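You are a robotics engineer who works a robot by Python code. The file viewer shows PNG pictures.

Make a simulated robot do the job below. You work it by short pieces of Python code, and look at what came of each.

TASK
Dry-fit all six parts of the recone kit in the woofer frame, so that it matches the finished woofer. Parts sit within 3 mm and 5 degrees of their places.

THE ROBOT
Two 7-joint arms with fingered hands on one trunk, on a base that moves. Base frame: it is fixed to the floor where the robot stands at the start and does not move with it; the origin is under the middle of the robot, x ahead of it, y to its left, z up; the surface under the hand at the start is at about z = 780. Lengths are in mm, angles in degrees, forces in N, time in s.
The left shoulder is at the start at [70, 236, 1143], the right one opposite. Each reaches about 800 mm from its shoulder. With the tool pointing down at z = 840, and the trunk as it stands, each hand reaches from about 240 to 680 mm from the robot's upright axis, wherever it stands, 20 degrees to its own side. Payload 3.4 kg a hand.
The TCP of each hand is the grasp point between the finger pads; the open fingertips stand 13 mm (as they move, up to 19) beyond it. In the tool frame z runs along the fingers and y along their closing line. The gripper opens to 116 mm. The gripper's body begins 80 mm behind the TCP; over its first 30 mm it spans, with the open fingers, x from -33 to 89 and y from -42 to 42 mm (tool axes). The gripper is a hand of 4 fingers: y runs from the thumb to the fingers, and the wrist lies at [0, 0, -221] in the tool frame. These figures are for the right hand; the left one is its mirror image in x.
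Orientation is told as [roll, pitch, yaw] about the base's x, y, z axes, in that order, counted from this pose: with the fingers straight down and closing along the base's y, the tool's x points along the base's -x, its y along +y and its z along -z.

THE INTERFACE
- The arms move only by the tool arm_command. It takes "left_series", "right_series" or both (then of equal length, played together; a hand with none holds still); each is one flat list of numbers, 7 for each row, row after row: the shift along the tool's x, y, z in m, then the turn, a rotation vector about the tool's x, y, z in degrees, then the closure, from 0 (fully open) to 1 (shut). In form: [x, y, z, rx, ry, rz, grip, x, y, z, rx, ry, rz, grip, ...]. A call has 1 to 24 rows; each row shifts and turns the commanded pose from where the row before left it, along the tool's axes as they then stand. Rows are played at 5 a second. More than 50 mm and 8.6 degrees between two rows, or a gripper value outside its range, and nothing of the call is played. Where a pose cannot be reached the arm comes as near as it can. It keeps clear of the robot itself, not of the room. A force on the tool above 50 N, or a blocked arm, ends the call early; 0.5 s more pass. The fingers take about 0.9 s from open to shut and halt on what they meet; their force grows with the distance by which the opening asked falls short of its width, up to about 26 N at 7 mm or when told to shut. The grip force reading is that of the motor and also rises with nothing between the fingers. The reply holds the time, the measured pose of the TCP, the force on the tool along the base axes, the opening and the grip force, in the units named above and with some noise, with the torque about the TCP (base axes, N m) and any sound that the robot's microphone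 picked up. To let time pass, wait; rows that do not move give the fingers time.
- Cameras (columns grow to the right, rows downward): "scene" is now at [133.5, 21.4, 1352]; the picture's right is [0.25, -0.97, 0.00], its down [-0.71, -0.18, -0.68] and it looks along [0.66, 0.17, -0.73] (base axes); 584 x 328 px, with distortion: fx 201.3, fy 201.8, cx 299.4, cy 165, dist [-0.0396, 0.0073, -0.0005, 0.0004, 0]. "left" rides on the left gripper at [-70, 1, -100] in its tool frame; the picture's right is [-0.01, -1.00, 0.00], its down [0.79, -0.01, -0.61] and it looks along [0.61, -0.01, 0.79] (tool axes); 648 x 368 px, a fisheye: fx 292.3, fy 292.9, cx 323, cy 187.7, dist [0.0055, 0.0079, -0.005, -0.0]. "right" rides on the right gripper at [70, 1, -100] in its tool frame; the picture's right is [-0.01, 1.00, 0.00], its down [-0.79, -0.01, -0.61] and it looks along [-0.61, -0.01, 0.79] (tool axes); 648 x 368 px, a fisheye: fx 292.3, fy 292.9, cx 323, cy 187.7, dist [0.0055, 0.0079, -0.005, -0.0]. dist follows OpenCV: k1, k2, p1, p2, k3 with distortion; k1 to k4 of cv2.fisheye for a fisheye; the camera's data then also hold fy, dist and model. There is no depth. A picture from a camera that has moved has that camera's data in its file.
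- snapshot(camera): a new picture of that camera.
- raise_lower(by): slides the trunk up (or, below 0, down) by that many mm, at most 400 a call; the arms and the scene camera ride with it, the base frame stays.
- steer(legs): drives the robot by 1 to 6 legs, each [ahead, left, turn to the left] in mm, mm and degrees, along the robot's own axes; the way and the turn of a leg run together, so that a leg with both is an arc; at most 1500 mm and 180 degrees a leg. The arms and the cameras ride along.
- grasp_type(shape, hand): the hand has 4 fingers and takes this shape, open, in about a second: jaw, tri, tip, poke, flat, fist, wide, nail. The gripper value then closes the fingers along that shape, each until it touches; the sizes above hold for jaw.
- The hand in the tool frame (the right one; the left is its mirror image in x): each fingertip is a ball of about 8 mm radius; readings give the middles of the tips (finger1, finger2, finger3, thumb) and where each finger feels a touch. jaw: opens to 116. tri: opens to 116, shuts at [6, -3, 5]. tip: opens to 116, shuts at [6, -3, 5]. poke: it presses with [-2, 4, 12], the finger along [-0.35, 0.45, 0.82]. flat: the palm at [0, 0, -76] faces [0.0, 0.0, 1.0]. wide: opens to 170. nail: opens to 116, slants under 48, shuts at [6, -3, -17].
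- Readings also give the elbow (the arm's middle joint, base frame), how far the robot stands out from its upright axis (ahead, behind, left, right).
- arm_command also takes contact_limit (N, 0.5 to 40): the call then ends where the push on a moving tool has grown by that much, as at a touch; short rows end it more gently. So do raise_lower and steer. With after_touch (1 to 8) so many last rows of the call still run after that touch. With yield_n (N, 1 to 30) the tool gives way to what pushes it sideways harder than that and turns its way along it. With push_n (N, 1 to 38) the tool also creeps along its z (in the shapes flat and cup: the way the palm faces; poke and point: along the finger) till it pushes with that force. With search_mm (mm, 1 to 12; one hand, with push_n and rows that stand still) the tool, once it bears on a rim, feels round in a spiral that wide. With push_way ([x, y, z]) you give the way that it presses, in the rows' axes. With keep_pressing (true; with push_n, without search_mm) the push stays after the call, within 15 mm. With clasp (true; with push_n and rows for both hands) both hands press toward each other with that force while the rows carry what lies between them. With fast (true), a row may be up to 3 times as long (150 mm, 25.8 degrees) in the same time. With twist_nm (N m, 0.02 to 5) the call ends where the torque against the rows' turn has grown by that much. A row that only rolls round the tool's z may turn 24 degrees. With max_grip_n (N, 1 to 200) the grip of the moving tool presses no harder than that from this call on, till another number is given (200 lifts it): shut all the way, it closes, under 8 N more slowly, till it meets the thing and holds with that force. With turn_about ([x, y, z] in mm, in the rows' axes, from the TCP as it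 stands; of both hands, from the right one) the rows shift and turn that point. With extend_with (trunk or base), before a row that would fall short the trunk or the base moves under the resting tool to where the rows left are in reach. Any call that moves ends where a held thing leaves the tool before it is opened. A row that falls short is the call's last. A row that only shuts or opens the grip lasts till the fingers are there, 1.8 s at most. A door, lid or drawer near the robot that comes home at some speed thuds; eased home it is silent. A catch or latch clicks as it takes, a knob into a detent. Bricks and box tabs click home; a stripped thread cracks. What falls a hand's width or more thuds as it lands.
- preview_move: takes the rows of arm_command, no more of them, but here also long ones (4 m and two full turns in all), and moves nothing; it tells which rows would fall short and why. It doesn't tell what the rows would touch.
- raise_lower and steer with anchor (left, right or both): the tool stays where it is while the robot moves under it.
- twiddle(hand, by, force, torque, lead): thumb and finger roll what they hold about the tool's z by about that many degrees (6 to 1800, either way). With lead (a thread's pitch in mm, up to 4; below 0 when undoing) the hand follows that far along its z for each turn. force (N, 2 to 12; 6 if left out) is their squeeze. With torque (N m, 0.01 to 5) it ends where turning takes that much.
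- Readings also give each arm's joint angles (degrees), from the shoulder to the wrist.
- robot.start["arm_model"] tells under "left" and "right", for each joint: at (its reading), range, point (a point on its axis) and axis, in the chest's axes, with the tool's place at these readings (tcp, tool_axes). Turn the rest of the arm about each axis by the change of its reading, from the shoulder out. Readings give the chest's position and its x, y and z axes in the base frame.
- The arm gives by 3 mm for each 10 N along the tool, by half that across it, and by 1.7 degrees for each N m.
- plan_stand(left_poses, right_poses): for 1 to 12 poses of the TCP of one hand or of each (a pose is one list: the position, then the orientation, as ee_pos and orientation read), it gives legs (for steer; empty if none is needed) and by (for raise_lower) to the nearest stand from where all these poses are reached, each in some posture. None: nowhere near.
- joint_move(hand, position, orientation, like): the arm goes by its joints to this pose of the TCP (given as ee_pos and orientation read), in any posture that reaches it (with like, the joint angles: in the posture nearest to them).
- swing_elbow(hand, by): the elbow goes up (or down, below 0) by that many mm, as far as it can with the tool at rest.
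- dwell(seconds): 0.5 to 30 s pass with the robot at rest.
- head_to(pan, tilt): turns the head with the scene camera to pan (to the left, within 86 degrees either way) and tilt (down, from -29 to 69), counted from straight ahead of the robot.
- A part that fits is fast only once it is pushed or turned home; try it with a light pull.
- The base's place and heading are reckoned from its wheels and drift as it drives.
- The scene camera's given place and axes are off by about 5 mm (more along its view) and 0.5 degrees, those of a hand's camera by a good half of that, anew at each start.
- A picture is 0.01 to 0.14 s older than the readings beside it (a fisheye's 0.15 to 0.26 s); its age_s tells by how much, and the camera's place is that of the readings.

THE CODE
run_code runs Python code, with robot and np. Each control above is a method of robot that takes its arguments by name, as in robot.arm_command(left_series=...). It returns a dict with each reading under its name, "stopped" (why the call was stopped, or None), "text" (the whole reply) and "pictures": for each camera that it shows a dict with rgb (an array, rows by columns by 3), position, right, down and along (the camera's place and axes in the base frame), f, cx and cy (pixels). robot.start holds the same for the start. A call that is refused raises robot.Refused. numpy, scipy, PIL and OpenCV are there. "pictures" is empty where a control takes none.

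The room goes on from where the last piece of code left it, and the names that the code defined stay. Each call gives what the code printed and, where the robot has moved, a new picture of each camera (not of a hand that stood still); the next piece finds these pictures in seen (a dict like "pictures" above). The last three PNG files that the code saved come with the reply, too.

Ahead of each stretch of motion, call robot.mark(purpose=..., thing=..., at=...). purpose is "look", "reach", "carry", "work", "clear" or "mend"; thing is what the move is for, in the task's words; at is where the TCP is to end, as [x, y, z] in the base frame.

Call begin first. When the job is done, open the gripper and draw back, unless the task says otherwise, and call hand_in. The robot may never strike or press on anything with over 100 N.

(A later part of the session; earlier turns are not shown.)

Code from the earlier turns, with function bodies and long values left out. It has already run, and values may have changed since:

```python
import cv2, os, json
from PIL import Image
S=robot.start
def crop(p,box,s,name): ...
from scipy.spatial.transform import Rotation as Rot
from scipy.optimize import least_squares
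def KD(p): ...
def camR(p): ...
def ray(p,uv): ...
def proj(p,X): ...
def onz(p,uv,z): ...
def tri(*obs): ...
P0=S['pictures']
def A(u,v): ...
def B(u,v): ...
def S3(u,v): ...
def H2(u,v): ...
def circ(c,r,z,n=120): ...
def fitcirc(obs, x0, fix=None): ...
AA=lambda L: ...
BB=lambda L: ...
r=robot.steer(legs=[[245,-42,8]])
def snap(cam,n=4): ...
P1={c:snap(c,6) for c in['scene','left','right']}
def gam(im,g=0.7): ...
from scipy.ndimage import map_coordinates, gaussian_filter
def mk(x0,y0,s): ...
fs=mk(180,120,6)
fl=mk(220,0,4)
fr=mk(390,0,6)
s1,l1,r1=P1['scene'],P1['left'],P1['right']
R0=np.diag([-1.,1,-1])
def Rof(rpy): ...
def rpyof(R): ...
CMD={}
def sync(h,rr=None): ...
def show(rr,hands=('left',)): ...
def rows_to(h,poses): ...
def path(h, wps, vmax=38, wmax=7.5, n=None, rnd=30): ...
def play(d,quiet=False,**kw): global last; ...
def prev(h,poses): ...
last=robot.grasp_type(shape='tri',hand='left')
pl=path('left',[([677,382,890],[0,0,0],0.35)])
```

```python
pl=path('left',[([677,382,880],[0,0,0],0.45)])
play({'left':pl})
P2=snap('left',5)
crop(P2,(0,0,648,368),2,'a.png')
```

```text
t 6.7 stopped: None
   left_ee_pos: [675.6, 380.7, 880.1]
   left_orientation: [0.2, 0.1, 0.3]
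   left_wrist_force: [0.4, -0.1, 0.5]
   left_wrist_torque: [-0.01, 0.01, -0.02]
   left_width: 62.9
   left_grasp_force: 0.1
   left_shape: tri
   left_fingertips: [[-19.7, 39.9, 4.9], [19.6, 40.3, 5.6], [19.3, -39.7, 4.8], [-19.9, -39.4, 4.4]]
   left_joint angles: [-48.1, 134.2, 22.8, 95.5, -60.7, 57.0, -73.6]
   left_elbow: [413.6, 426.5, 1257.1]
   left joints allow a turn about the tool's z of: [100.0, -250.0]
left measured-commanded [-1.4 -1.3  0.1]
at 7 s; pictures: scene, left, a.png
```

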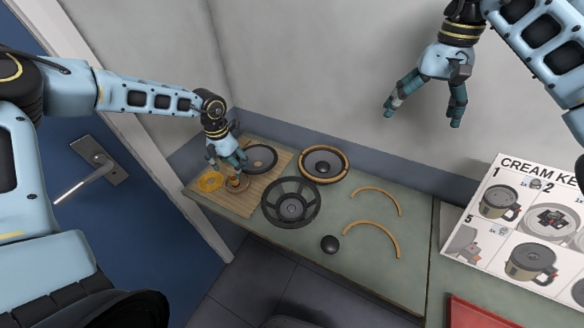

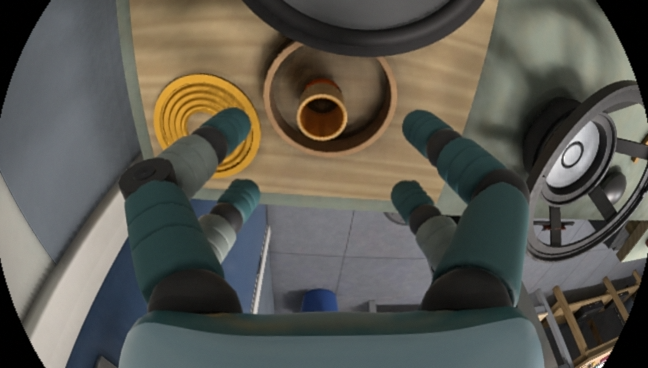

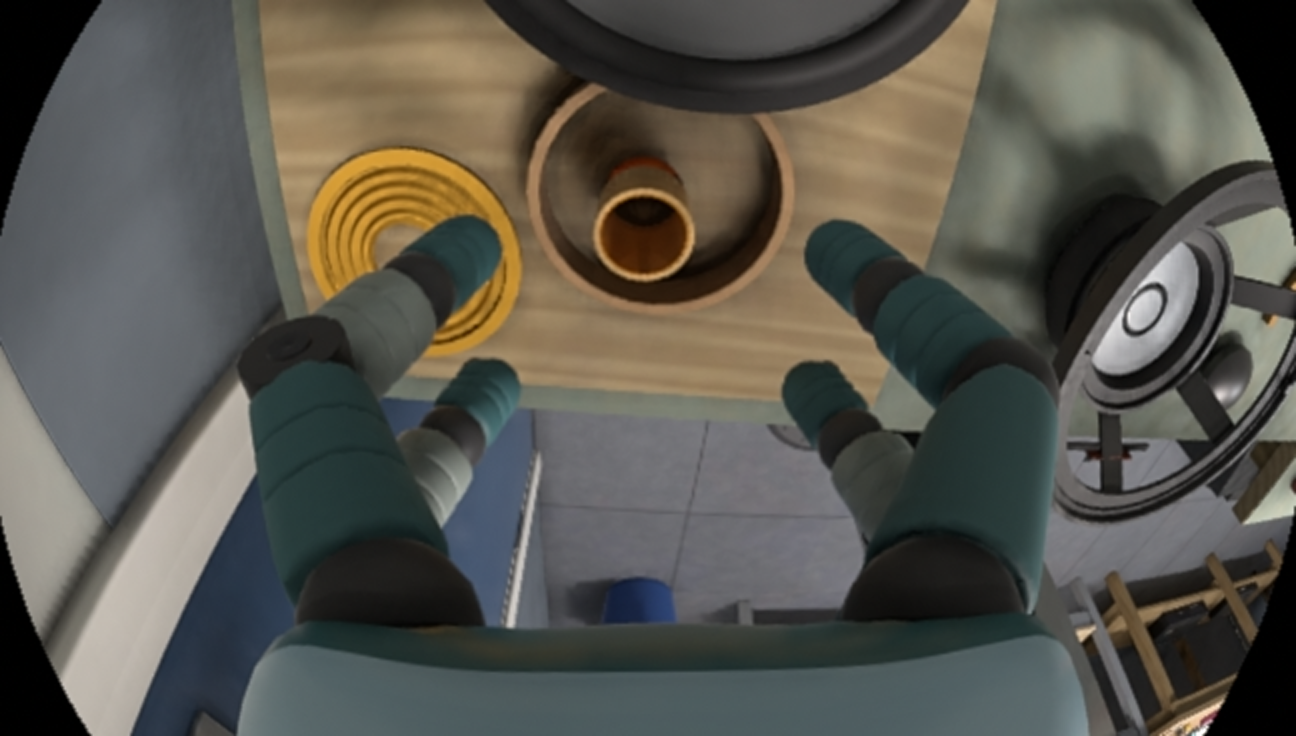

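```python
def snapT(cam,n=5):
    L=[robot.snapshot(camera=cam) for i in range(n)]
    Q=[q['pictures'][cam] for q in L]
    p=dict(Q[-1]);p['rgb']=np.clip(np.mean([q['rgb'].astype(float) for q in Q],0)+.5,0,255).astype(np.uint8)
    for k in['position','right','down','along']:p[k]=np.mean([q[k] for q in Q],0)
    p['cam']=cam;p['spread']=np.std([q['position'] for q in Q],0)
    return p,L[-1]
p,q=snapT('left',5);print(q.keys(),p['spread'])
P2['cam']='left'
for c in P1:P1[c]['cam']=c
def overlay(p,curves,box,s,name,g=1.0,pts=None):
    x0,y0,x1,y1=box
    im=cv2.resize(gam(p['rgb'],g)[y0:y1,x0:x1],None,fx=s,fy=s,interpolation=cv2.INTER_CUBIC).copy()
    cols=[(255,0,0),(0,255,0),(0,120,255),(255,0,255),(0,255,255),(255,255,0)]
    for i,C in enumerate(curves):
        for u,v in proj(p,C):
            if abs(u)<5000 and abs(v)<5000:cv2.circle(im,(int(round((u-x0+.5)*s-.5)),int(round((v-y0+.5)*s-.5))),1,cols[i%6],-1)
    if pts is not None:
        for u,v in pts:cv2.circle(im,(int(round((u-x0+.5)*s-.5)),int(round((v-y0+.5)*s-.5))),2,(255,255,255),-1)
    Image.fromarray(im).save(name)
def tipsW(rr,h):
    return np.array(rr[h+'_ee_pos'])+np.array(rr[h+'_fingertips'])@Rof(rr[h+'_orientation']).T
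def ball(p,c,r,n=40):
    d=c-p['position'];d/=np.linalg.norm(d);a=np.cross(d,[0,0,1.]);a/=np.linalg.norm(a);b=np.cross(d,a);t=np.linspace(0,2*np.pi,n)
    return c+r*(np.outer(np.cos(t),a)+np.outer(np.sin(t),b))
T2=tipsW(last,'left')
overlay(P2,[circ([676.8,381.9],15,823.9,40),circ([682,376],44,800.6),circ([653.3,472],45,791),*[ball(P2,t,8) for t in T2]],(140,20,470,230),5,'a.png')
overlay(P2,[circ([655,159.7],13.3,810,30),circ([655,159.7],86,857),circ([655,159.7],48,820.6)],(500,60,648,280),5,'b.png',0.7)
```

```text
dict_keys(['stopped', 'text', 'taken', 'pictures']) [0. 0. 0.]
at 7 s; pictures: a.png, b.png
```

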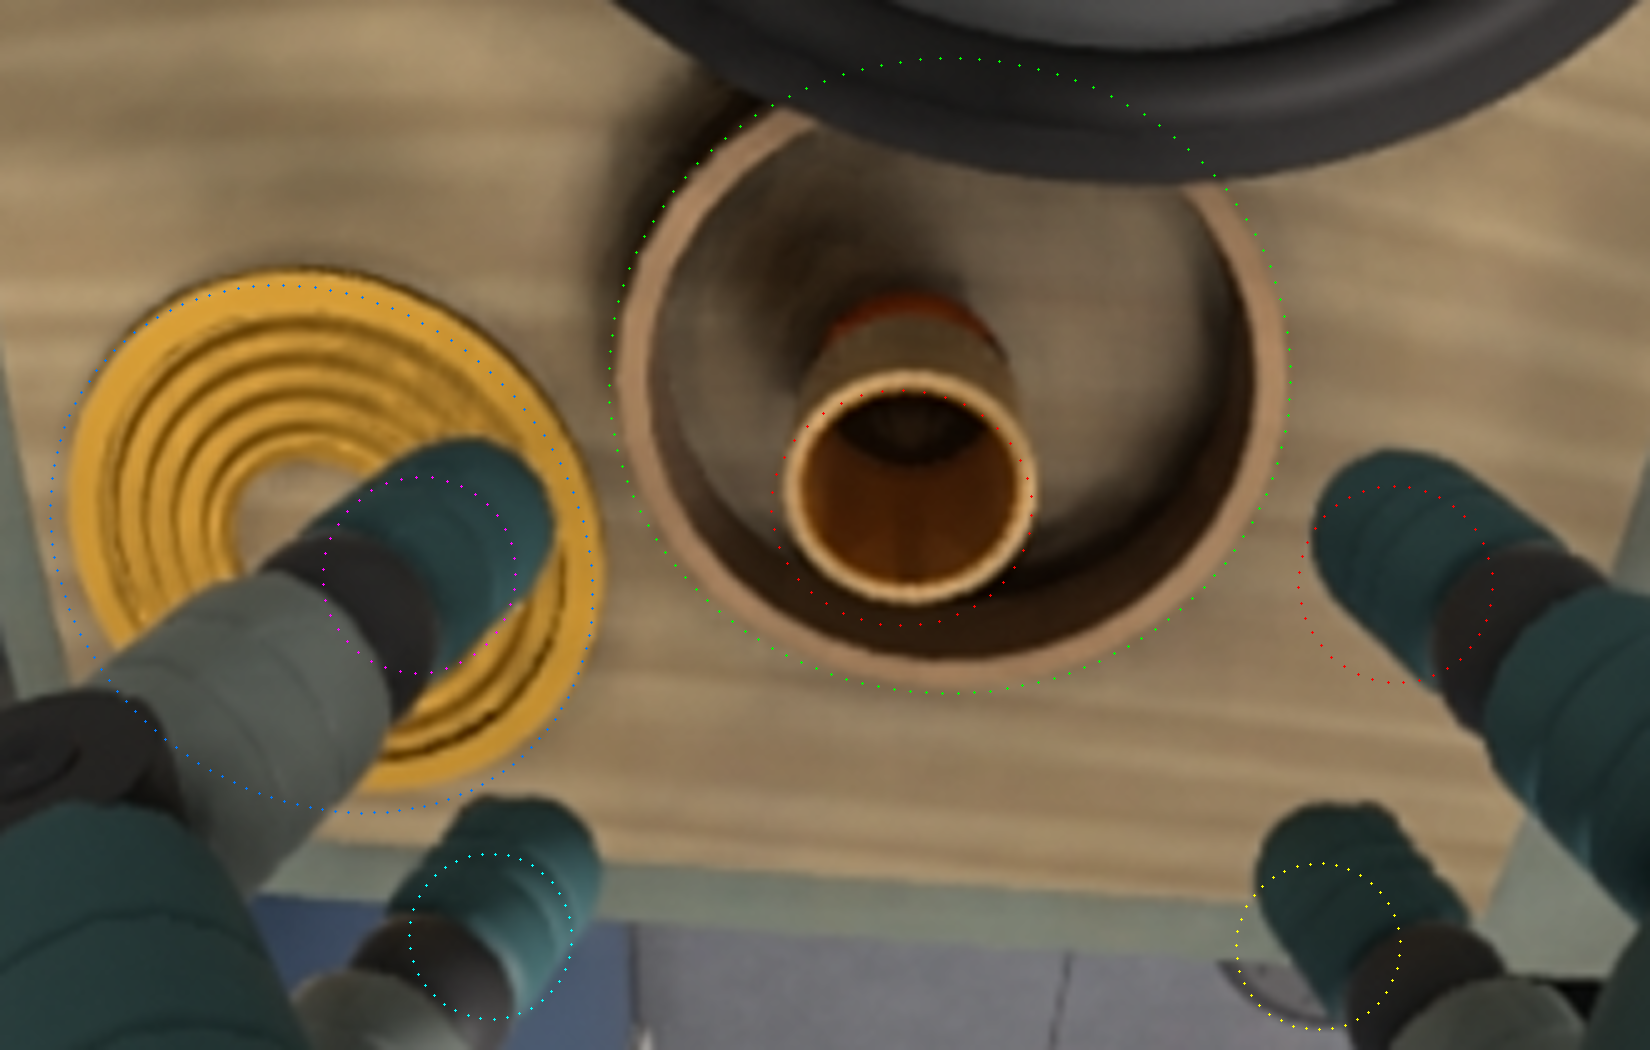

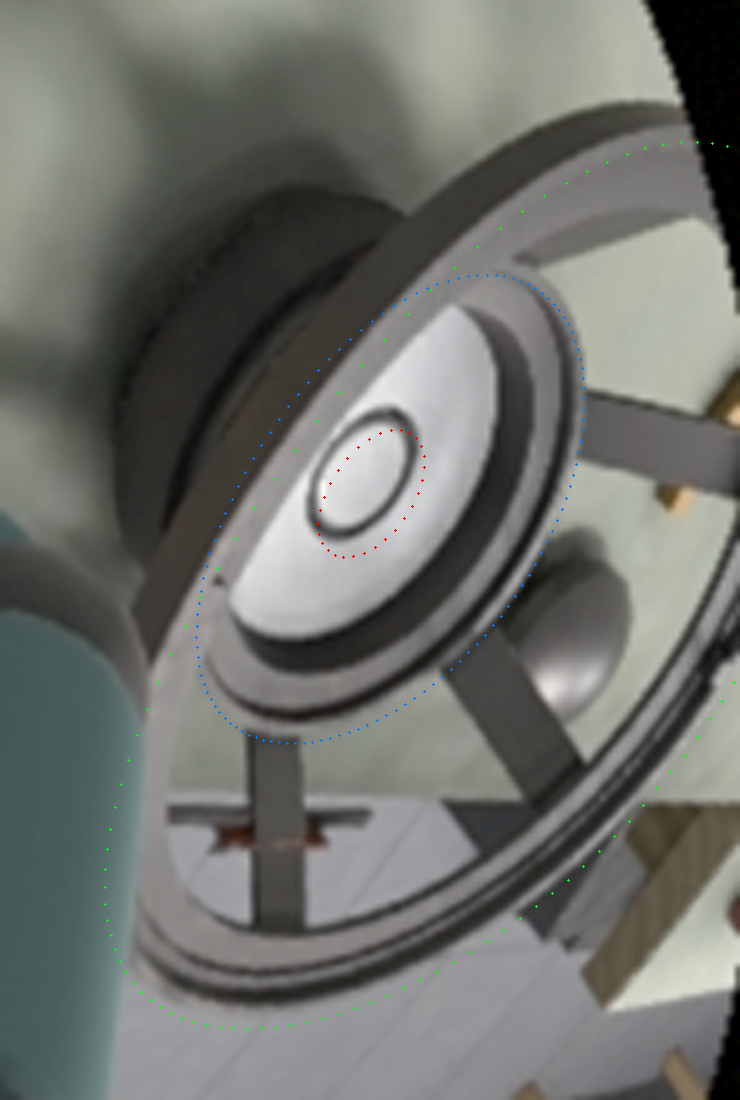

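```python
np.set_printoptions(precision=2,suppress=True,linewidth=160)
def rel(p,rr,h):
    R=Rof(rr[h+'_orientation']);return R.T@(p['position']-np.array(rr[h+'_ee_pos'])),R.T@camR(p)
for p,rr,h in[(P0['left'],S,'left'),(P1['left'],r,'left'),(P2,last,'left'),(P0['right'],S,'right'),(P1['right'],r,'right'),(P1['right'],last,'right')]:
    t,M=rel(p,rr,h);print(h,t,Rot.from_matrix(M).as_euler('xyz',degrees=True),p['position'])
print(seen['left']['position'],q['text'],q['taken'])
print(robot.snapshot(camera='right')['pictures']['right']['position'])
```

```text
left [ -68.52   -0.98 -100.72] [-37.26  -0.09 -90.54] [ 532.8  356.8 1203.4]
left [-70.68  -1.35 -99.2 ] [-37.4   -0.04 -90.56] [ 717.8  399.9 1203. ]
left [-71.53  -0.13 -98.13] [-37.32  -0.03 -90.61] [747.3 380.6 978.1]
right [ 69.1    1.18 -99.  ] [-37.33  -0.1   90.56] [ 483.2 -131.3 1221. ]
right [ 71.73   2.11 -99.11] [-37.34   0.04  90.68] [ 732.8  -91.4 1221.2]
right [ 72.15   1.26 -99.41] [-37.34   0.04  90.68] [ 732.8  -91.4 1221.2]
[747.3 380.6 978.1] taken 
[ 734.2  -91.8 1220.6]
at 7 s; pictures: none, as the robot has not moved
```

```python
for i in range(4):
    d=robot.dwell(seconds=0.5);p=robot.snapshot(camera='left')['pictures']['left']
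    print(d['left_ee_pos'],d['left_orientation'],p['position'],rel(p,d,'left')[0],Rot.from_matrix(camR(p)).as_euler('xyz',degrees=True),d['left_joint angles'],d['left_wrist_force'])
last=d
```

```text
[675.6, 380.7, 880.0] [0.2, 0.1, 0.3] [747.4 380.5 977.9] [-71.63  -0.23 -98.03] [142.56   0.21 -89.12] [-48.2, 134.2, 22.8, 95.4, -60.6, 57.0, -73.6] [0.3, 0.4, 0.3]
[675.6, 380.7, 879.9] [0.2, 0.1, 0.3] [747.4 380.6 977.9] [-71.63  -0.13 -98.13] [142.55   0.21 -89.12] [-48.2, 134.2, 22.8, 95.4, -60.6, 57.0, -73.6] [0.3, 0.2, 0.2]
[675.6, 380.7, 879.9] [0.2, 0.1, 0.3] [747.4 380.5 977.9] [-71.63  -0.23 -98.13] [142.56   0.2  -89.12] [-48.2, 134.2, 22.8, 95.4, -60.6, 57.0, -73.6] [0.0, -0.3, -0.4]
[675.6, 380.7, 879.9] [0.2, 0.1, 0.3] [747.4 380.5 977.9] [-71.63  -0.23 -98.13] [142.55   0.21 -89.12] [-48.2, 134.2, 22.8, 95.4, -60.6, 57.0, -73.6] [-0.1, 0.0, 0.2]
at 9 s; pictures: scene
```

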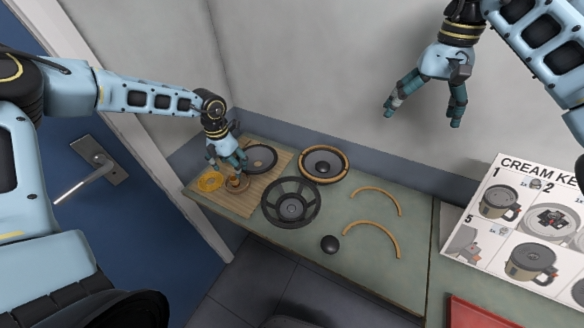

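```python
def profile(p,C,w,step=0.25):
    U=proj(p,C);T=np.roll(U,-1,0)-np.roll(U,1,0);T/=np.linalg.norm(T,axis=1)[:,None];N=np.c_[T[:,1],-T[:,0]]
    if np.mean(np.sum(N*(U-U.mean(0)),1))<0:N=-N   # outward
    s=np.arange(-w,w+1e-6,step);Q=U[:,None]+N[:,None]*s[None,:,None]
    im=p['rgb'].astype(float)
    V=np.stack([map_coordinates(im[...,k],[Q[...,1],Q[...,0]],order=3,mode='nearest') for k in range(3)],-1)
    H,W=im.shape[:2];ok=(U[:,0]>3)&(U[:,0]<W-4)&(U[:,1]>3)&(U[:,1]<H-4)
    return U,N,s,V,ok
from scipy.ndimage import gaussian_filter1d
CH={'g':[1/3,1/3,1/3],'y':[.6,.2,-.8],'r':[1,0,0]}
def feat(p,c,kind,ch='g',w=2.5,n=90,thr=4,sig=0.6,arc=None):
    # kind: 'up' brighter outward, 'dn' darker outward, 'br' bright ridge, 'dk' dark ridge
    C=circ(c[:2],c[3],c[2],n);U,N,s,V,ok=profile(p,C,w+3);v=V@np.array(CH[ch])
    if kind in('up','dn'):F=gaussian_filter1d(v,sig*4,axis=1,order=1)*4*(1 if kind=='up' else -1)
    else:F=gaussian_filter1d(v,max(sig,.8)*4,axis=1,order=2)*16*(1 if kind=='dk' else -1)
    m=np.abs(s)<=w;F2=np.where(m,F,-1e9);i=F2.argmax(1);k=np.arange(n)
    a,b,d=F[k,i-1],F[k,i],F[k,i+1];off=s[i]+0.25*0.5*(a-d)/np.minimum(a-2*b+d,-1e-9)
    ok&=(b>thr)&(b>=a)&(b>=d)
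    if arc is not None:
        ang=k*360/n;ok&=np.any([((ang-a0)%360)<=(a1-a0) for a0,a1 in arc],0)
    return (U+N*off[:,None])[ok]
def cres(p,c,uv):
    # residual in px (approx) of points to a horizontal circle
    X=onz(p,uv,c[2]);d=X[:,:2]-c[:2];d/=np.linalg.norm(d,axis=1)[:,None]
    Y=np.c_[c[:2]+d*c[3],np.full(len(d),c[2])];U=proj(p,Y);T=proj(p,Y+np.c_[-d[:,1],d[:,0],0*d[:,0]]*.1)-U;T/=np.linalg.norm(T,axis=1)[:,None]
    e=uv-U;return T[:,0]*e[:,1]-T[:,1]*e[:,0]
def track(p,c,kind,ch='g',w=3,it=3,freeR=True,**kw):
    c=np.array(c,float)
    for j in range(it):
        uv=feat(p,c,kind,ch,w if j==0 else max(1.5,w/(j+1)),**kw)
        if len(uv)<6:return c,uv,9
        f=lambda x:np.r_[cres(p,np.array([x[0],x[1],c[2],x[2] if freeR else c[3]]),uv),(x[2]-c[3])*.05]
        x=least_squares(f,c[[0,1,3]],loss='cauchy',f_scale=.4).x;c=np.array([x[0],x[1],c[2],x[2] if freeR else c[3]])
    e=cres(p,c,uv);k=np.abs(e)<.7
    return c,uv[k],float(np.sqrt(np.mean(e[k]**2)))
OBS=[];CIR={}
def add(pn,name,c,kind,ch='g',**kw):
    global OBS
    c2,uv,e=track(PIC[pn],c,kind,ch,**kw)
    print(pn,name,c2,len(uv),round(e,2))
    OBS=[o for o in OBS if o[:2]!=(pn,name)]+[(pn,name,uv)];CIR.setdefault(name,c2.copy())
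    return c2
PIC={'s1':s1,'l1':l1,'r1':r1,'l2':P2}
add('l2','coil',[679.3,381,824,13.7],'br');add('l1','coil',[677,382,824,13.7],'br',w=2);add('r1','coil',[677,382,824,13.7],'br',w=2);add('s1','coil',[677,382,824,13.7],'br',w=1.5)
add('l2','ring',[682.5,376,800.6,41],'br');add('l1','ring',[682,376,800.6,41.5],'br',w=2);add('r1','ring',[682,376,800.6,41.5],'br',w=2)
add('l2','gap',[658,160,810,13.3],'dk');add('l1','gap',[655,159.7,810,13.3],'dk',w=2);add('s1','gap',[655,159.7,810,13.3],'dk',w=1.5,thr=2)
for k in['l1','r1','s1']:
    add(k,'spO',[653.3,472,791,45],'dn','y');add(k,'spI',[653.3,472,791,15],'up','y',w=2)
add('l2','spO',[656,469,791,44.5],'dn','y');add('l2','spI',[656,469,791,15],'up','y')
for k in['r1','s1']:
    add(k,'coneI',[790,354,824,65],'dn');add(k,'coneH',[791,356,794,15.9],'dn',w=2)
    add(k,'finG',[826,114.5,867,77.5],'br','r',sig=1.5 if k=='r1' else 1.2)
add('l1','finG',[826,114.5,867,77.5],'br','r',sig=1.5)
def showobs(pn,box,s,name,g=.8):
    overlay(PIC[pn],[],box,s,name,g,pts=np.vstack([o[2] for o in OBS if o[0]==pn]))
showobs('l2',(140,0,648,230),3,'a.png');showobs('l1',(220,0,630,150),4,'b.png');showobs('r1',(390,0,640,170),5,'c.png')
```

```text
l2 coil [679.52 380.89 824.    13.51] 90 0.2
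l1 coil [676.73 382.11 824.    13.78] 90 0.08
r1 coil [675.38 381.29 824.    14.36] 90 0.24
s1 coil [680.31 382.67 824.    14.18] 83 0.24
l2 ring [682.26 375.73 800.6   39.93] 73 0.14
l1 ring [681.08 376.8  800.6   41.42] 68 0.11
r1 ring [679.57 379.72 800.6   41.84] 66 0.18
l2 gap [658.62 164.9  810.    12.26] 90 0.17
l1 gap [654.72 160.01 810.    12.58] 90 0.06
s1 gap [655.75 158.35 810.    13.29] 90 0.22
l1 spO [653.23 472.59 791.    44.73] 90 0.09
l1 spI [653.43 472.74 791.    15.43] 90 0.1
r1 spO [651.88 471.17 791.    45.82] 63 0.21
r1 spI [652.38 470.19 791.    14.87] 90 0.14
s1 spO [657.8  475.01 791.    45.8 ] 90 0.17
s1 spI [658.   474.73 791.    14.73] 90 0.04
l2 spO [656.49 468.94 791.    43.59] 74 0.14
l2 spI [657.72 469.21 791.    14.13] 38 0.29
r1 coneI [790.67 354.14 824.    62.21] 90 0.22
r1 coneH [790.49 354.8  794.    14.33] 90 0.21
r1 finG [827.05 114.7  867.    76.67] 66 0.23
s1 coneI [794.18 359.4  824.    63.09] 90 0.13
s1 coneH [792.88 358.78 794.    14.  ] 90 0.17
s1 finG [827.59 115.84 867.    78.21] 90 0.12
l1 finG [829.92 123.18 867.    78.33] 34 0.13
at 9 s; pictures: a.png, b.png, c.png
```

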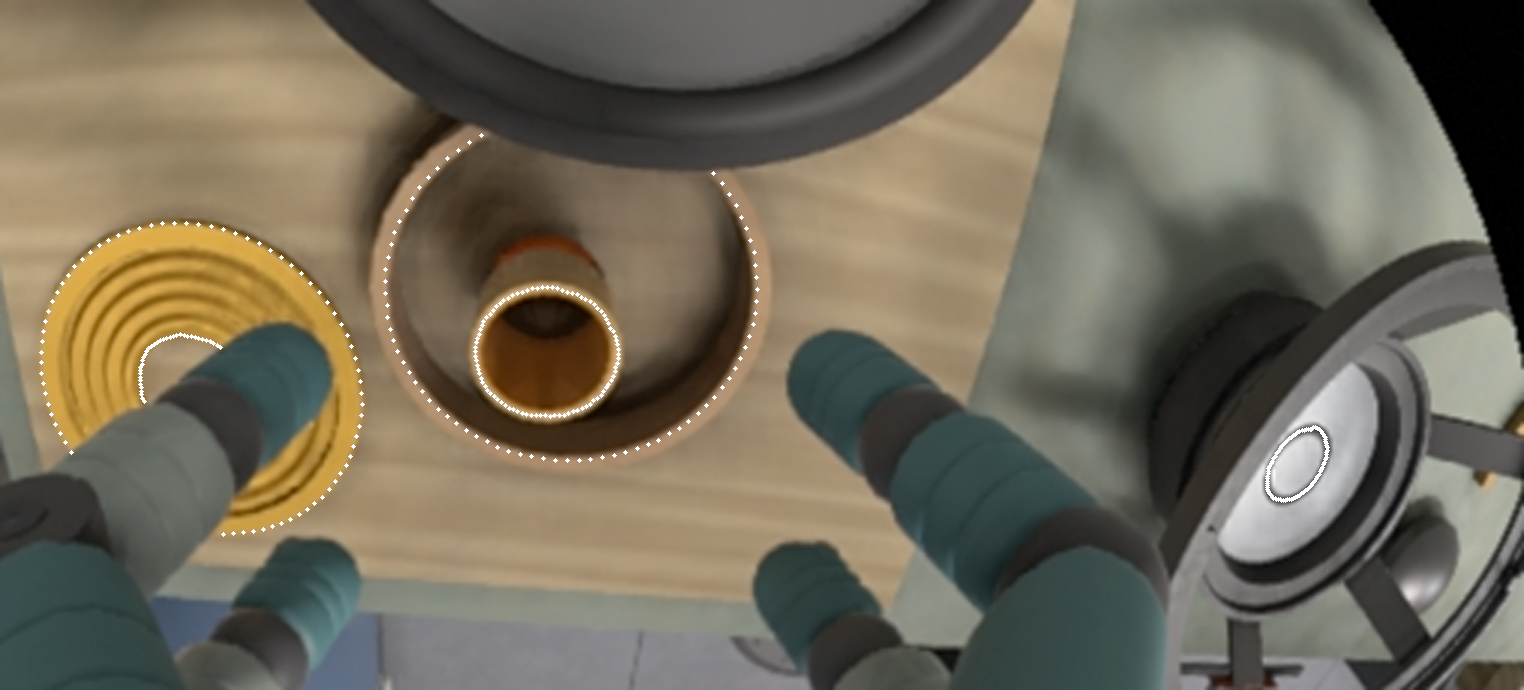

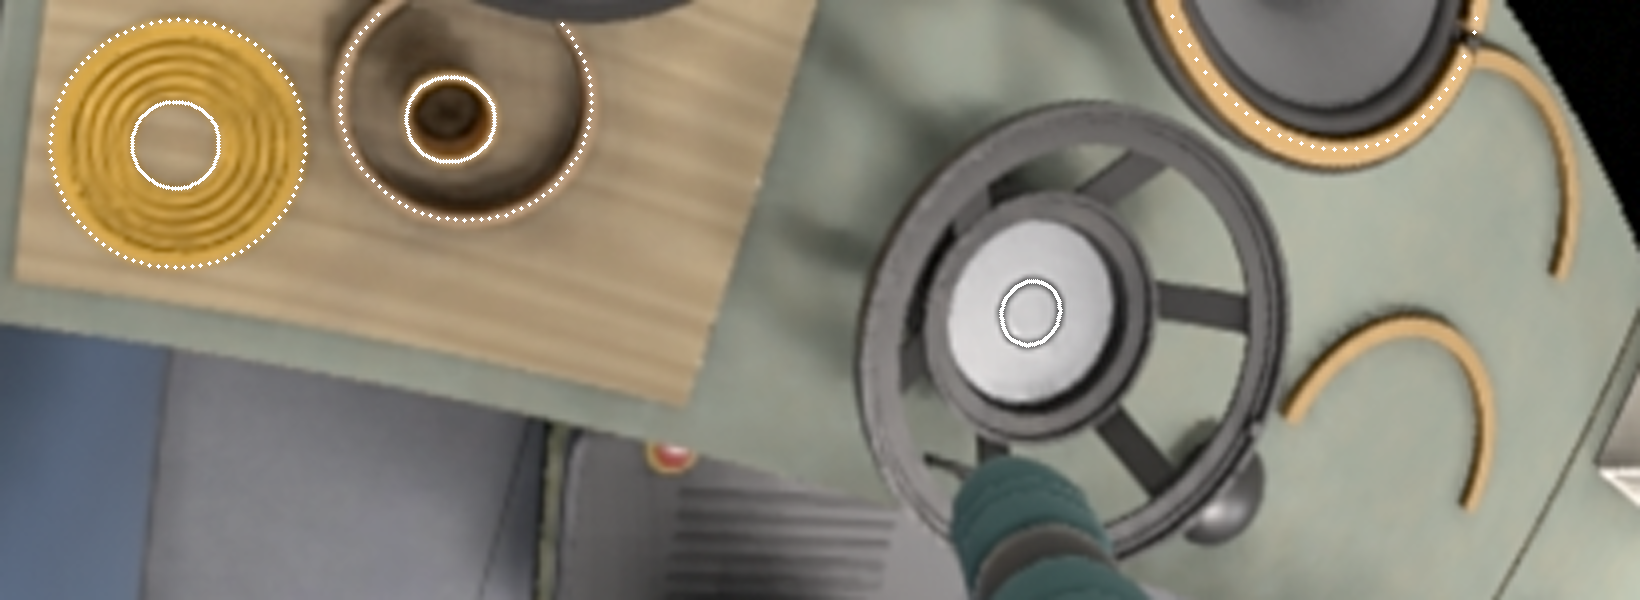

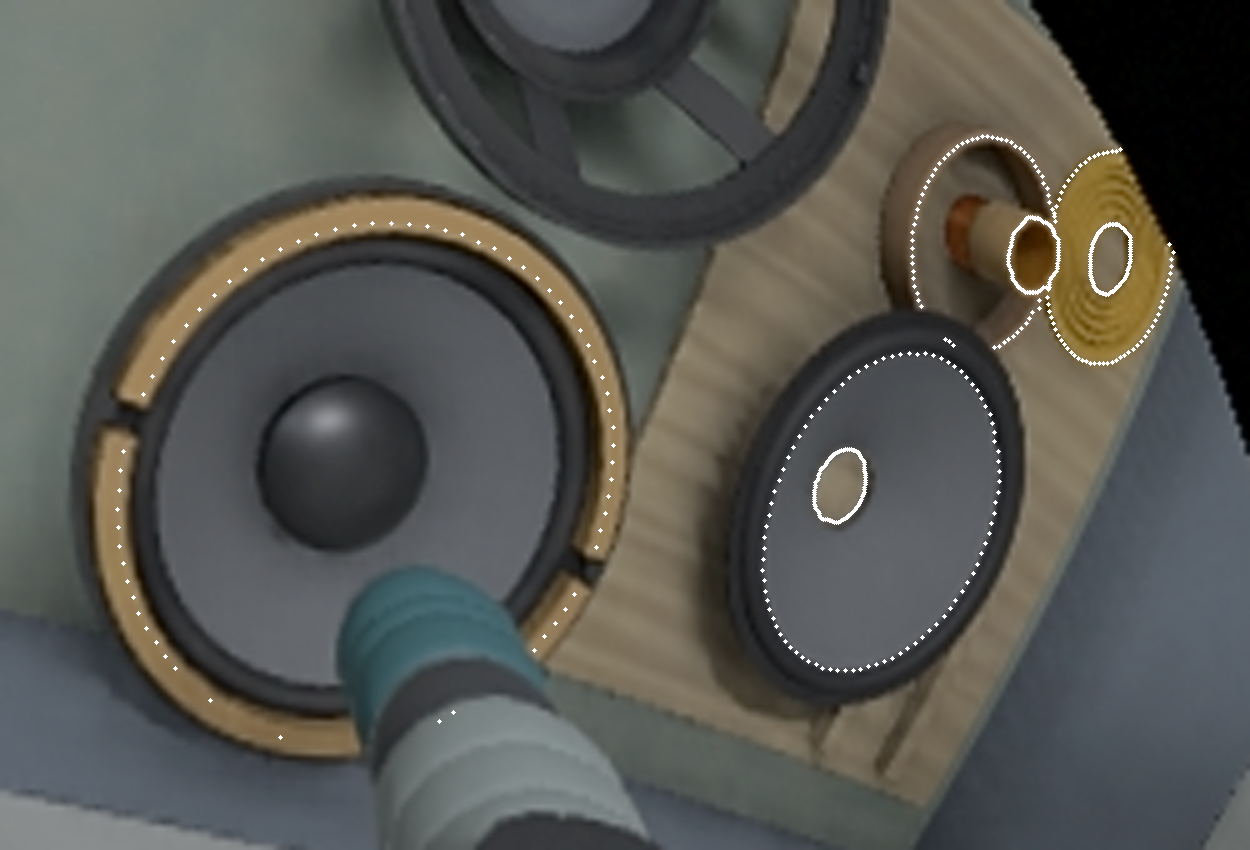

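```python
add('l2','ring',[682.5,376,800.6,41],'br','r',sig=2.2,w=2,thr=1)
add('r1','finG',[826,114.5,867,77.5],'br','r',sig=3,w=2,thr=1)
add('l1','finG',[829,122,867,78],'br','r',sig=2.5,w=2,thr=1)
CAL={c:np.zeros(6) for c in['left','right','scene']};DP={}
def corr(p,cal=None,dp=None):
    cal=CAL[p['cam']] if cal is None else cal
    R=camR(p);q=dict(p);q['position']=p['position']+R@cal[:3]+(0 if dp is None else dp[:3])
    R=R@Rot.from_rotvec(np.radians(cal[3:])).as_matrix()
    if dp is not None:R=Rot.from_rotvec(np.radians(dp[3:])).as_matrix()@R
    q['right'],q['down'],q['along']=R.T;return q
EXTRA=[]
def BA(sp=0.6,sr=0.08,verbose=True,sub=3):
    names=sorted({o[1] for o in OBS});pics=sorted({o[0] for o in OBS});cams=['left','right','scene']
    x0=np.r_[np.concatenate([CAL[c] for c in cams]),np.concatenate([DP.get(k,np.zeros(6)) for k in pics]),np.concatenate([CIR[n] for n in names])]
    def un(x):
        return dict(zip(cams,x[:18].reshape(3,6))),dict(zip(pics,x[18:18+6*len(pics)].reshape(-1,6))),dict(zip(names,x[18+6*len(pics):].reshape(-1,4)))
    def f(x):
        ca,dp,ci=un(x);Q={k:corr(PIC[k],ca[PIC[k]['cam']],dp[k]) for k in pics};o=[]
        for k,n,uv in OBS:
            u=uv[::sub];o.append(cres(Q[k],ci[n],u)/0.25*np.sqrt(min(1,6/len(u))))
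        for c in cams:o.append(ca[c]/(np.array([3,3,5,.4,.4,.4]) if c=='scene' else np.array([1.8,1.8,2.5,.25,.25,.25])))
        for k in pics:o.append(dp[k]/np.array([sp]*3+[sr]*3))
        for e in EXTRA:o.append(np.atleast_1d(e(ca,dp,ci,Q)))
        return np.concatenate(o)
    s=least_squares(f,x0,loss='soft_l1',f_scale=2);ca,dp,ci=un(s.x)
    sd=un(np.sqrt(np.diag(np.linalg.pinv(s.jac.T@s.jac))))
    CAL.update(ca);DP.update(dp);CIR.update(ci)
    print('cost',s.cost)
    if verbose:
        for c in cams:print(c,ca[c],'+-',sd[0][c])
        for k in pics:print(k,dp[k])
        for n in names:print(n,ci[n],'+-',sd[2][n])
def cp(k):return corr(PIC[k],None,DP.get(k))
BA()
```

```text
l2 ring [682.3  375.77 800.6   41.01] 72 0.11
r1 finG [826.24 114.1  867.    78.04] 75 0.19
l1 finG [828.62 122.46 867.    78.29] 33 0.05
cost 51.4077952836514
left [-0.77  0.58 -0.34 -0.03 -0.12  0.21] +- [1.55 1.58 1.79 0.16 0.15 0.16]
right [-1.06 -0.02  1.56 -0.02 -0.1  -0.16] +- [1.58 1.53 1.9  0.18 0.16 0.16]
scene [-0.62  0.68 -3.17 -0.4   0.05 -0.54] +- [2.19 2.32 2.33 0.21 0.19 0.19]
l1 [ 0.17 -0.24 -0.22  0.01 -0.02  0.03]
l2 [-0.18  0.35  0.28 -0.01  0.03 -0.05]
r1 [ 0.06 -0.11 -0.07 -0.02 -0.    0.01]
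s1 [-0.06  0.    0.01 -0.02  0.01  0.01]
coil [675.77 382.25 817.77  14.14] +- [1.69 1.65 2.05 0.08]
coneH [792.48 361.54 782.21  14.52] +- [1.78 1.99 2.47 0.23]
coneI [792.79 361.31 812.91  63.54] +- [1.75 1.94 2.35 0.34]
finG [828.9  115.29 859.26  79.24] +- [1.64 1.51 2.11 0.41]
gap [652.64 156.11 803.23  12.9 ] +- [1.59 1.53 2.13 0.11]
ring [680.39 376.97 798.08  41.79] +- [1.71 1.66 2.11 0.17]
spI [652.15 474.89 782.15  15.5 ] +- [1.85 1.85 2.22 0.12]
spO [651.93 474.62 782.84  45.73] +- [1.85 1.85 2.21 0.2 ]
at 9 s; pictures: none, as the robot has not moved
```

```python
play({'left':path('left',[([676.2,384.4,817],None,0.70)],vmax=22)})
PIC['l3'],_=snapT('left')
crop(PIC['l3'],(170,20,480,260),4,'a.png')
print(PIC['l3']['position'],rel(PIC['l3'],last,'left')[0])
```

```text
t 10.2 stopped: None
   left_ee_pos: [677.1, 383.7, 817.9]
   left_orientation: [0.2, 0.1, 0.3]
   left_wrist_force: [-0.3, -0.1, -0.3]
   left_wrist_torque: [0.01, 0.04, -0.01]
   left_width: 35.5
   left_grasp_force: 0.1
   left_shape: tri
   left_fingertips: [[-18.8, 24.2, 5.1], [19.1, 24.9, 5.2], [19.1, -25.3, 5.2], [-19.1, -25.7, 3.8]]
   left_joint angles: [-58.2, 136.2, 22.9, 91.9, -62.0, 49.2, -73.6]
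   left_elbow: [437.0, 421.9, 1229.4]
   left joints allow a turn about the tool's z of: [100.0, -250.0]
left measured-commanded [ 0.9 -0.7  0.9]
[745.7 384.6 917.5] [-68.43   0.89 -99.72]
at 10 s; pictures: scene, left, a.png
```

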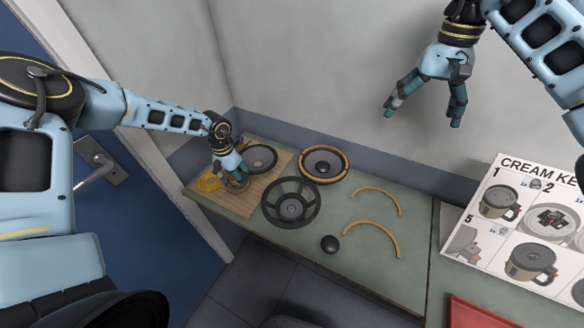

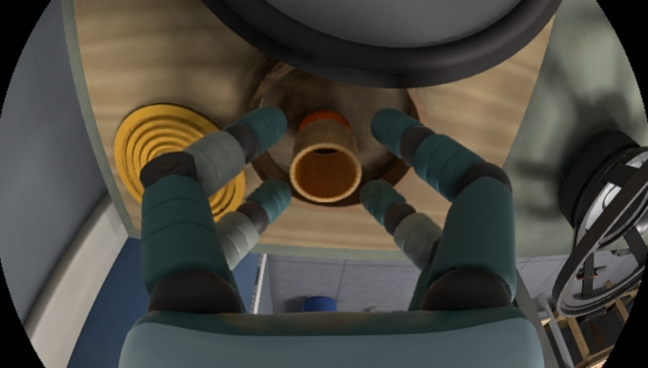

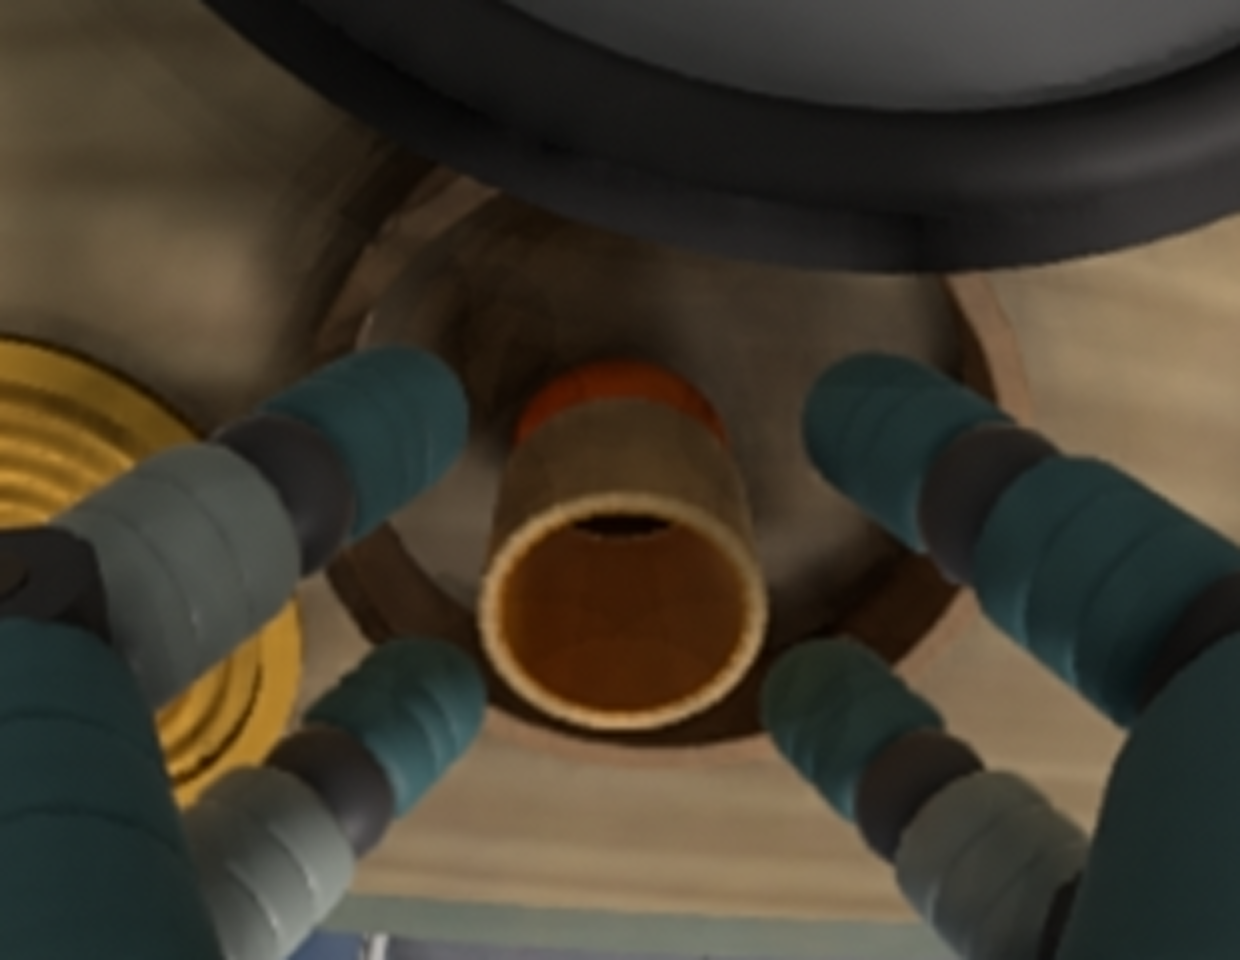

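```python
def addc(pn,name,kind,ch='g',**kw):
    # track from the adjusted model, through the corrected camera
    global OBS
    c2,uv,e=track(cp(pn),CIR[name],kind,ch,**kw);print(pn,name,c2,len(uv),round(e,2))
    OBS=[o for o in OBS if o[:2]!=(pn,name)]+[(pn,name,uv)];return c2
addc('l3','coil','br','r',w=5,sig=1.3,thr=1.5)
addc('l3','spO','dn','y',w=4)
BA(sp=1.0)
def incam(p,c):  # circle centre relative to the corrected camera, base axes
    return np.array(c[:3])-p['position']
print('coil rel cam',incam(cp('l3'),CIR['coil']))
robot.mark(purpose="reach",thing="voice coil",at=[676,384,817])
g=lambda h,gs,dz=0:[(CMD[h]['p'].copy(),CMD[h]['R'].copy(),x) for x in gs]
play({'left':g('left',[1.0])},max_grip_n=6)
PIC['l4'],_=snapT('left')
crop(PIC['l4'],(170,20,480,260),4,'a.png')
```

```text
l3 coil [675.7  383.84 817.77  14.07] 88 0.28
l3 spO [651.95 475.93 782.84  45.54] 53 0.15
cost 56.12839369212662
left [-0.42  0.36 -0.68 -0.12 -0.14  0.18] +- [1.56 1.58 1.84 0.15 0.15 0.15]
right [-0.71  0.03  1.61 -0.01 -0.07 -0.16] +- [1.58 1.55 1.96 0.18 0.16 0.16]
scene [-0.73  0.63 -2.9  -0.39  0.02 -0.53] +- [2.23 2.35 2.56 0.21 0.19 0.18]
l1 [ 0.32  0.09 -0.34  0.03 -0.02  0.02]
l2 [-0.44  0.98  0.18 -0.02  0.02 -0.05]
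l3 [ 0.07 -0.88  0.31 -0.02  0.02  0.01]
r1 [ 0.18 -0.2  -0.19 -0.01 -0.    0.01]
s1 [-0.15  0.03  0.03 -0.02  0.01  0.01]
coil [675.7  382.62 817.96  14.14] +- [1.71 1.67 2.06 0.07]
coneH [792.38 362.01 782.34  14.53] +- [1.78 2.   2.48 0.23]
coneI [792.7  361.77 813.02  63.54] +- [1.76 1.95 2.36 0.35]
finG [828.91 115.81 859.14  79.26] +- [1.67 1.52 2.12 0.42]
gap [652.57 156.58 803.35  12.89] +- [1.63 1.53 2.15 0.11]
ring [680.29 377.35 798.26  41.79] +- [1.73 1.68 2.12 0.18]
spI [652.03 475.27 782.39  15.5 ] +- [1.86 1.89 2.23 0.12]
spO [651.8  475.01 783.04  45.73] +- [1.86 1.89 2.2  0.21]
coil rel cam [ -70.2    -1.51 -100.62]
t 12.1 stopped: None
   left_ee_pos: [677.3, 383.9, 817.7]
   left_orientation: [0.2, 0.1, 0.3]
   left_wrist_force: [0.4, 0.6, -0.1]
   left_mean force: [0.25, 0.1, 0.02]
   left_wrist_torque: [0.02, -0.04, 0.06]
   left_width: 2.5
   left_grasp_force: 5.7
   left_shape: tri
   left_fingertips: [[-18.5, 6.8, 4.1], [18.7, 5.2, 2.3], [18.8, -8.4, 4.1], [-18.9, -4.5, 2.7]]
   left_touch: [[-13.8, 5.2, 4.4], [14.0, 3.7, 2.4], [12.9, -6.0, 4.6], [-14.7, -2.6, 3.2]]
   left_joint angles: [-58.2, 136.2, 22.9, 91.9, -62.1, 49.2, -73.6]
   left_elbow: [437.0, 421.9, 1229.4]
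   left joints allow a turn about the tool's z of: [100.0, -250.0]
left measured-commanded [ 1.1 -0.5  0.7]
at 12 s; pictures: scene, left, a.png
```

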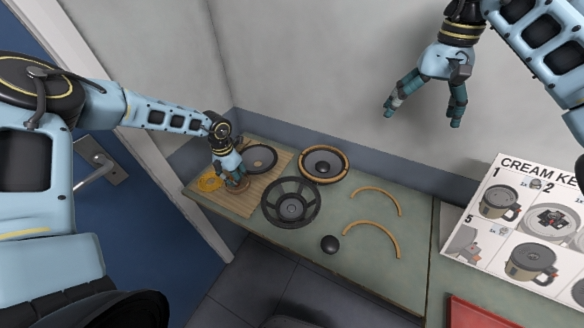

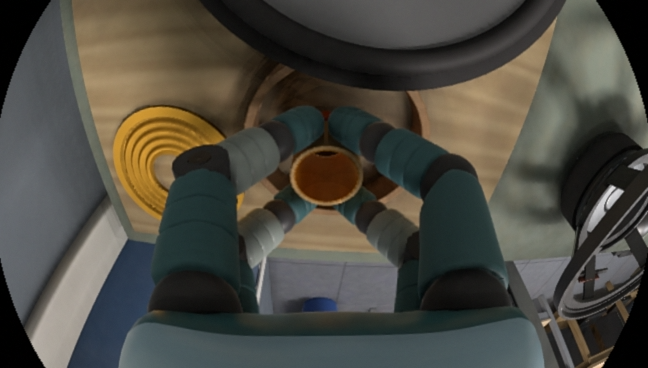

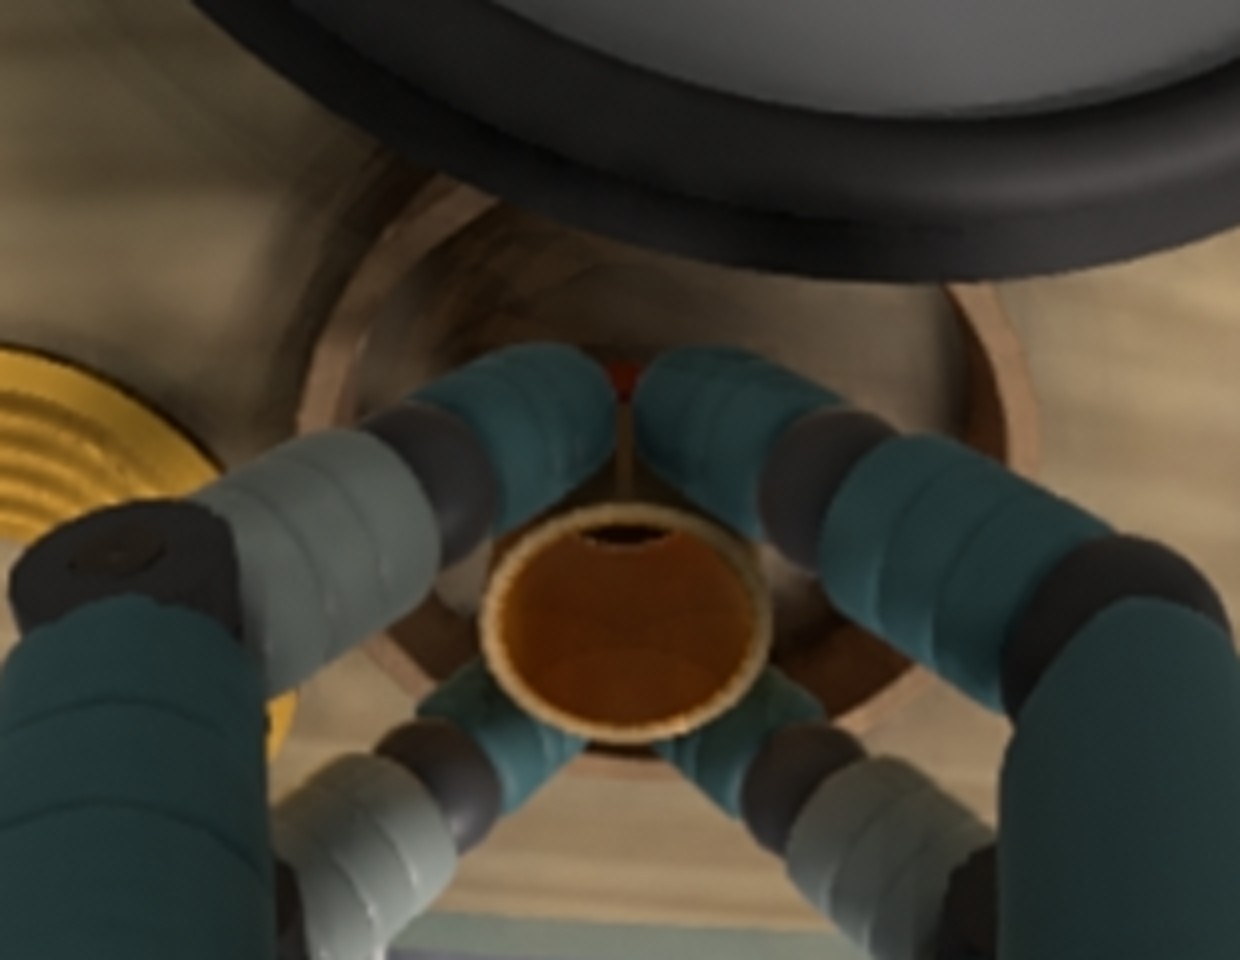

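```python
def keep(pn,h,n=5):
    PIC[pn],_=snapT(h,n)
    if h in CMD:PIC[pn]['cmd']=(CMD[h]['p'].copy(),CMD[h]['R'].copy());PIC[pn]['ee']=(np.array(last[h+'_ee_pos']),Rof(last[h+'_orientation']))
    return PIC[pn]
keep('l4','left')
OBS=[o for o in OBS if o[0]!='l3']
CIR['coilH']=CIR['coil'].copy()
addc('l4','coilH','br','r',w=5,sig=1.3,thr=1.5);addc('l4','spO','dn','y',w=4)
robot.mark(purpose="carry",thing="voice coil",at=[653,158,895])
pl=path('left',[([676.2,384.4,912],None,None),([653.1,158.4,912],None,None),([653.1,158.4,895],None,None)],vmax=32,rnd=25)
prev('left',pl)
play({'left':pl+[pl[-1]]*2})
keep('l5','left')
crop(PIC['l5'],(120,0,530,250),4,'a.png')
```

```text
l4 coilH [674.75 383.23 817.96  14.49] 80 0.25
l4 spO [650.45 476.86 783.04  46.26] 55 0.12
every row is in reach
left fingertips at the last pose, as now bent (base frame): [[672.0, 165.0, 891.0], [634.0, 163.0, 892.0], [634.0, 150.0, 890.0], [672.0, 153.0, 891.0]]
t 15.8 stopped: None
   left_ee_pos: [654.3, 157.0, 896.1]
   left_orientation: [0.2, 0.1, 0.3]
   left_wrist_force: [1.1, 0.3, 0.7]
   left_mean force: [-0.16, -0.05, -0.21]
   left_wrist_torque: [0.01, -0.02, 0.01]
   left_width: 0.6
   left_grasp_force: 5.3
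   left_shape: tri
   left_fingertips: [[-18.5, 6.8, 4.1], [18.7, 5.2, 2.3], [18.8, -8.4, 4.1], [-19.0, -3.6, 3.1]]
   left_touch: [[-14.2, 4.5, 4.1], [14.4, 2.5, 2.7], [13.3, -6.3, 4.7], [-16.1, -2.9, 4.0]]
   left_joint angles: [-63.3, 147.0, 54.8, 109.1, -74.0, 65.3, -31.8]
   left_elbow: [478.9, 375.7, 1236.7]
   left joints allow a turn about the tool's z of: [140.0, -200.0]
left measured-commanded [ 1.2 -1.4  1.1]
at 16 s; pictures: scene, left, a.png
```

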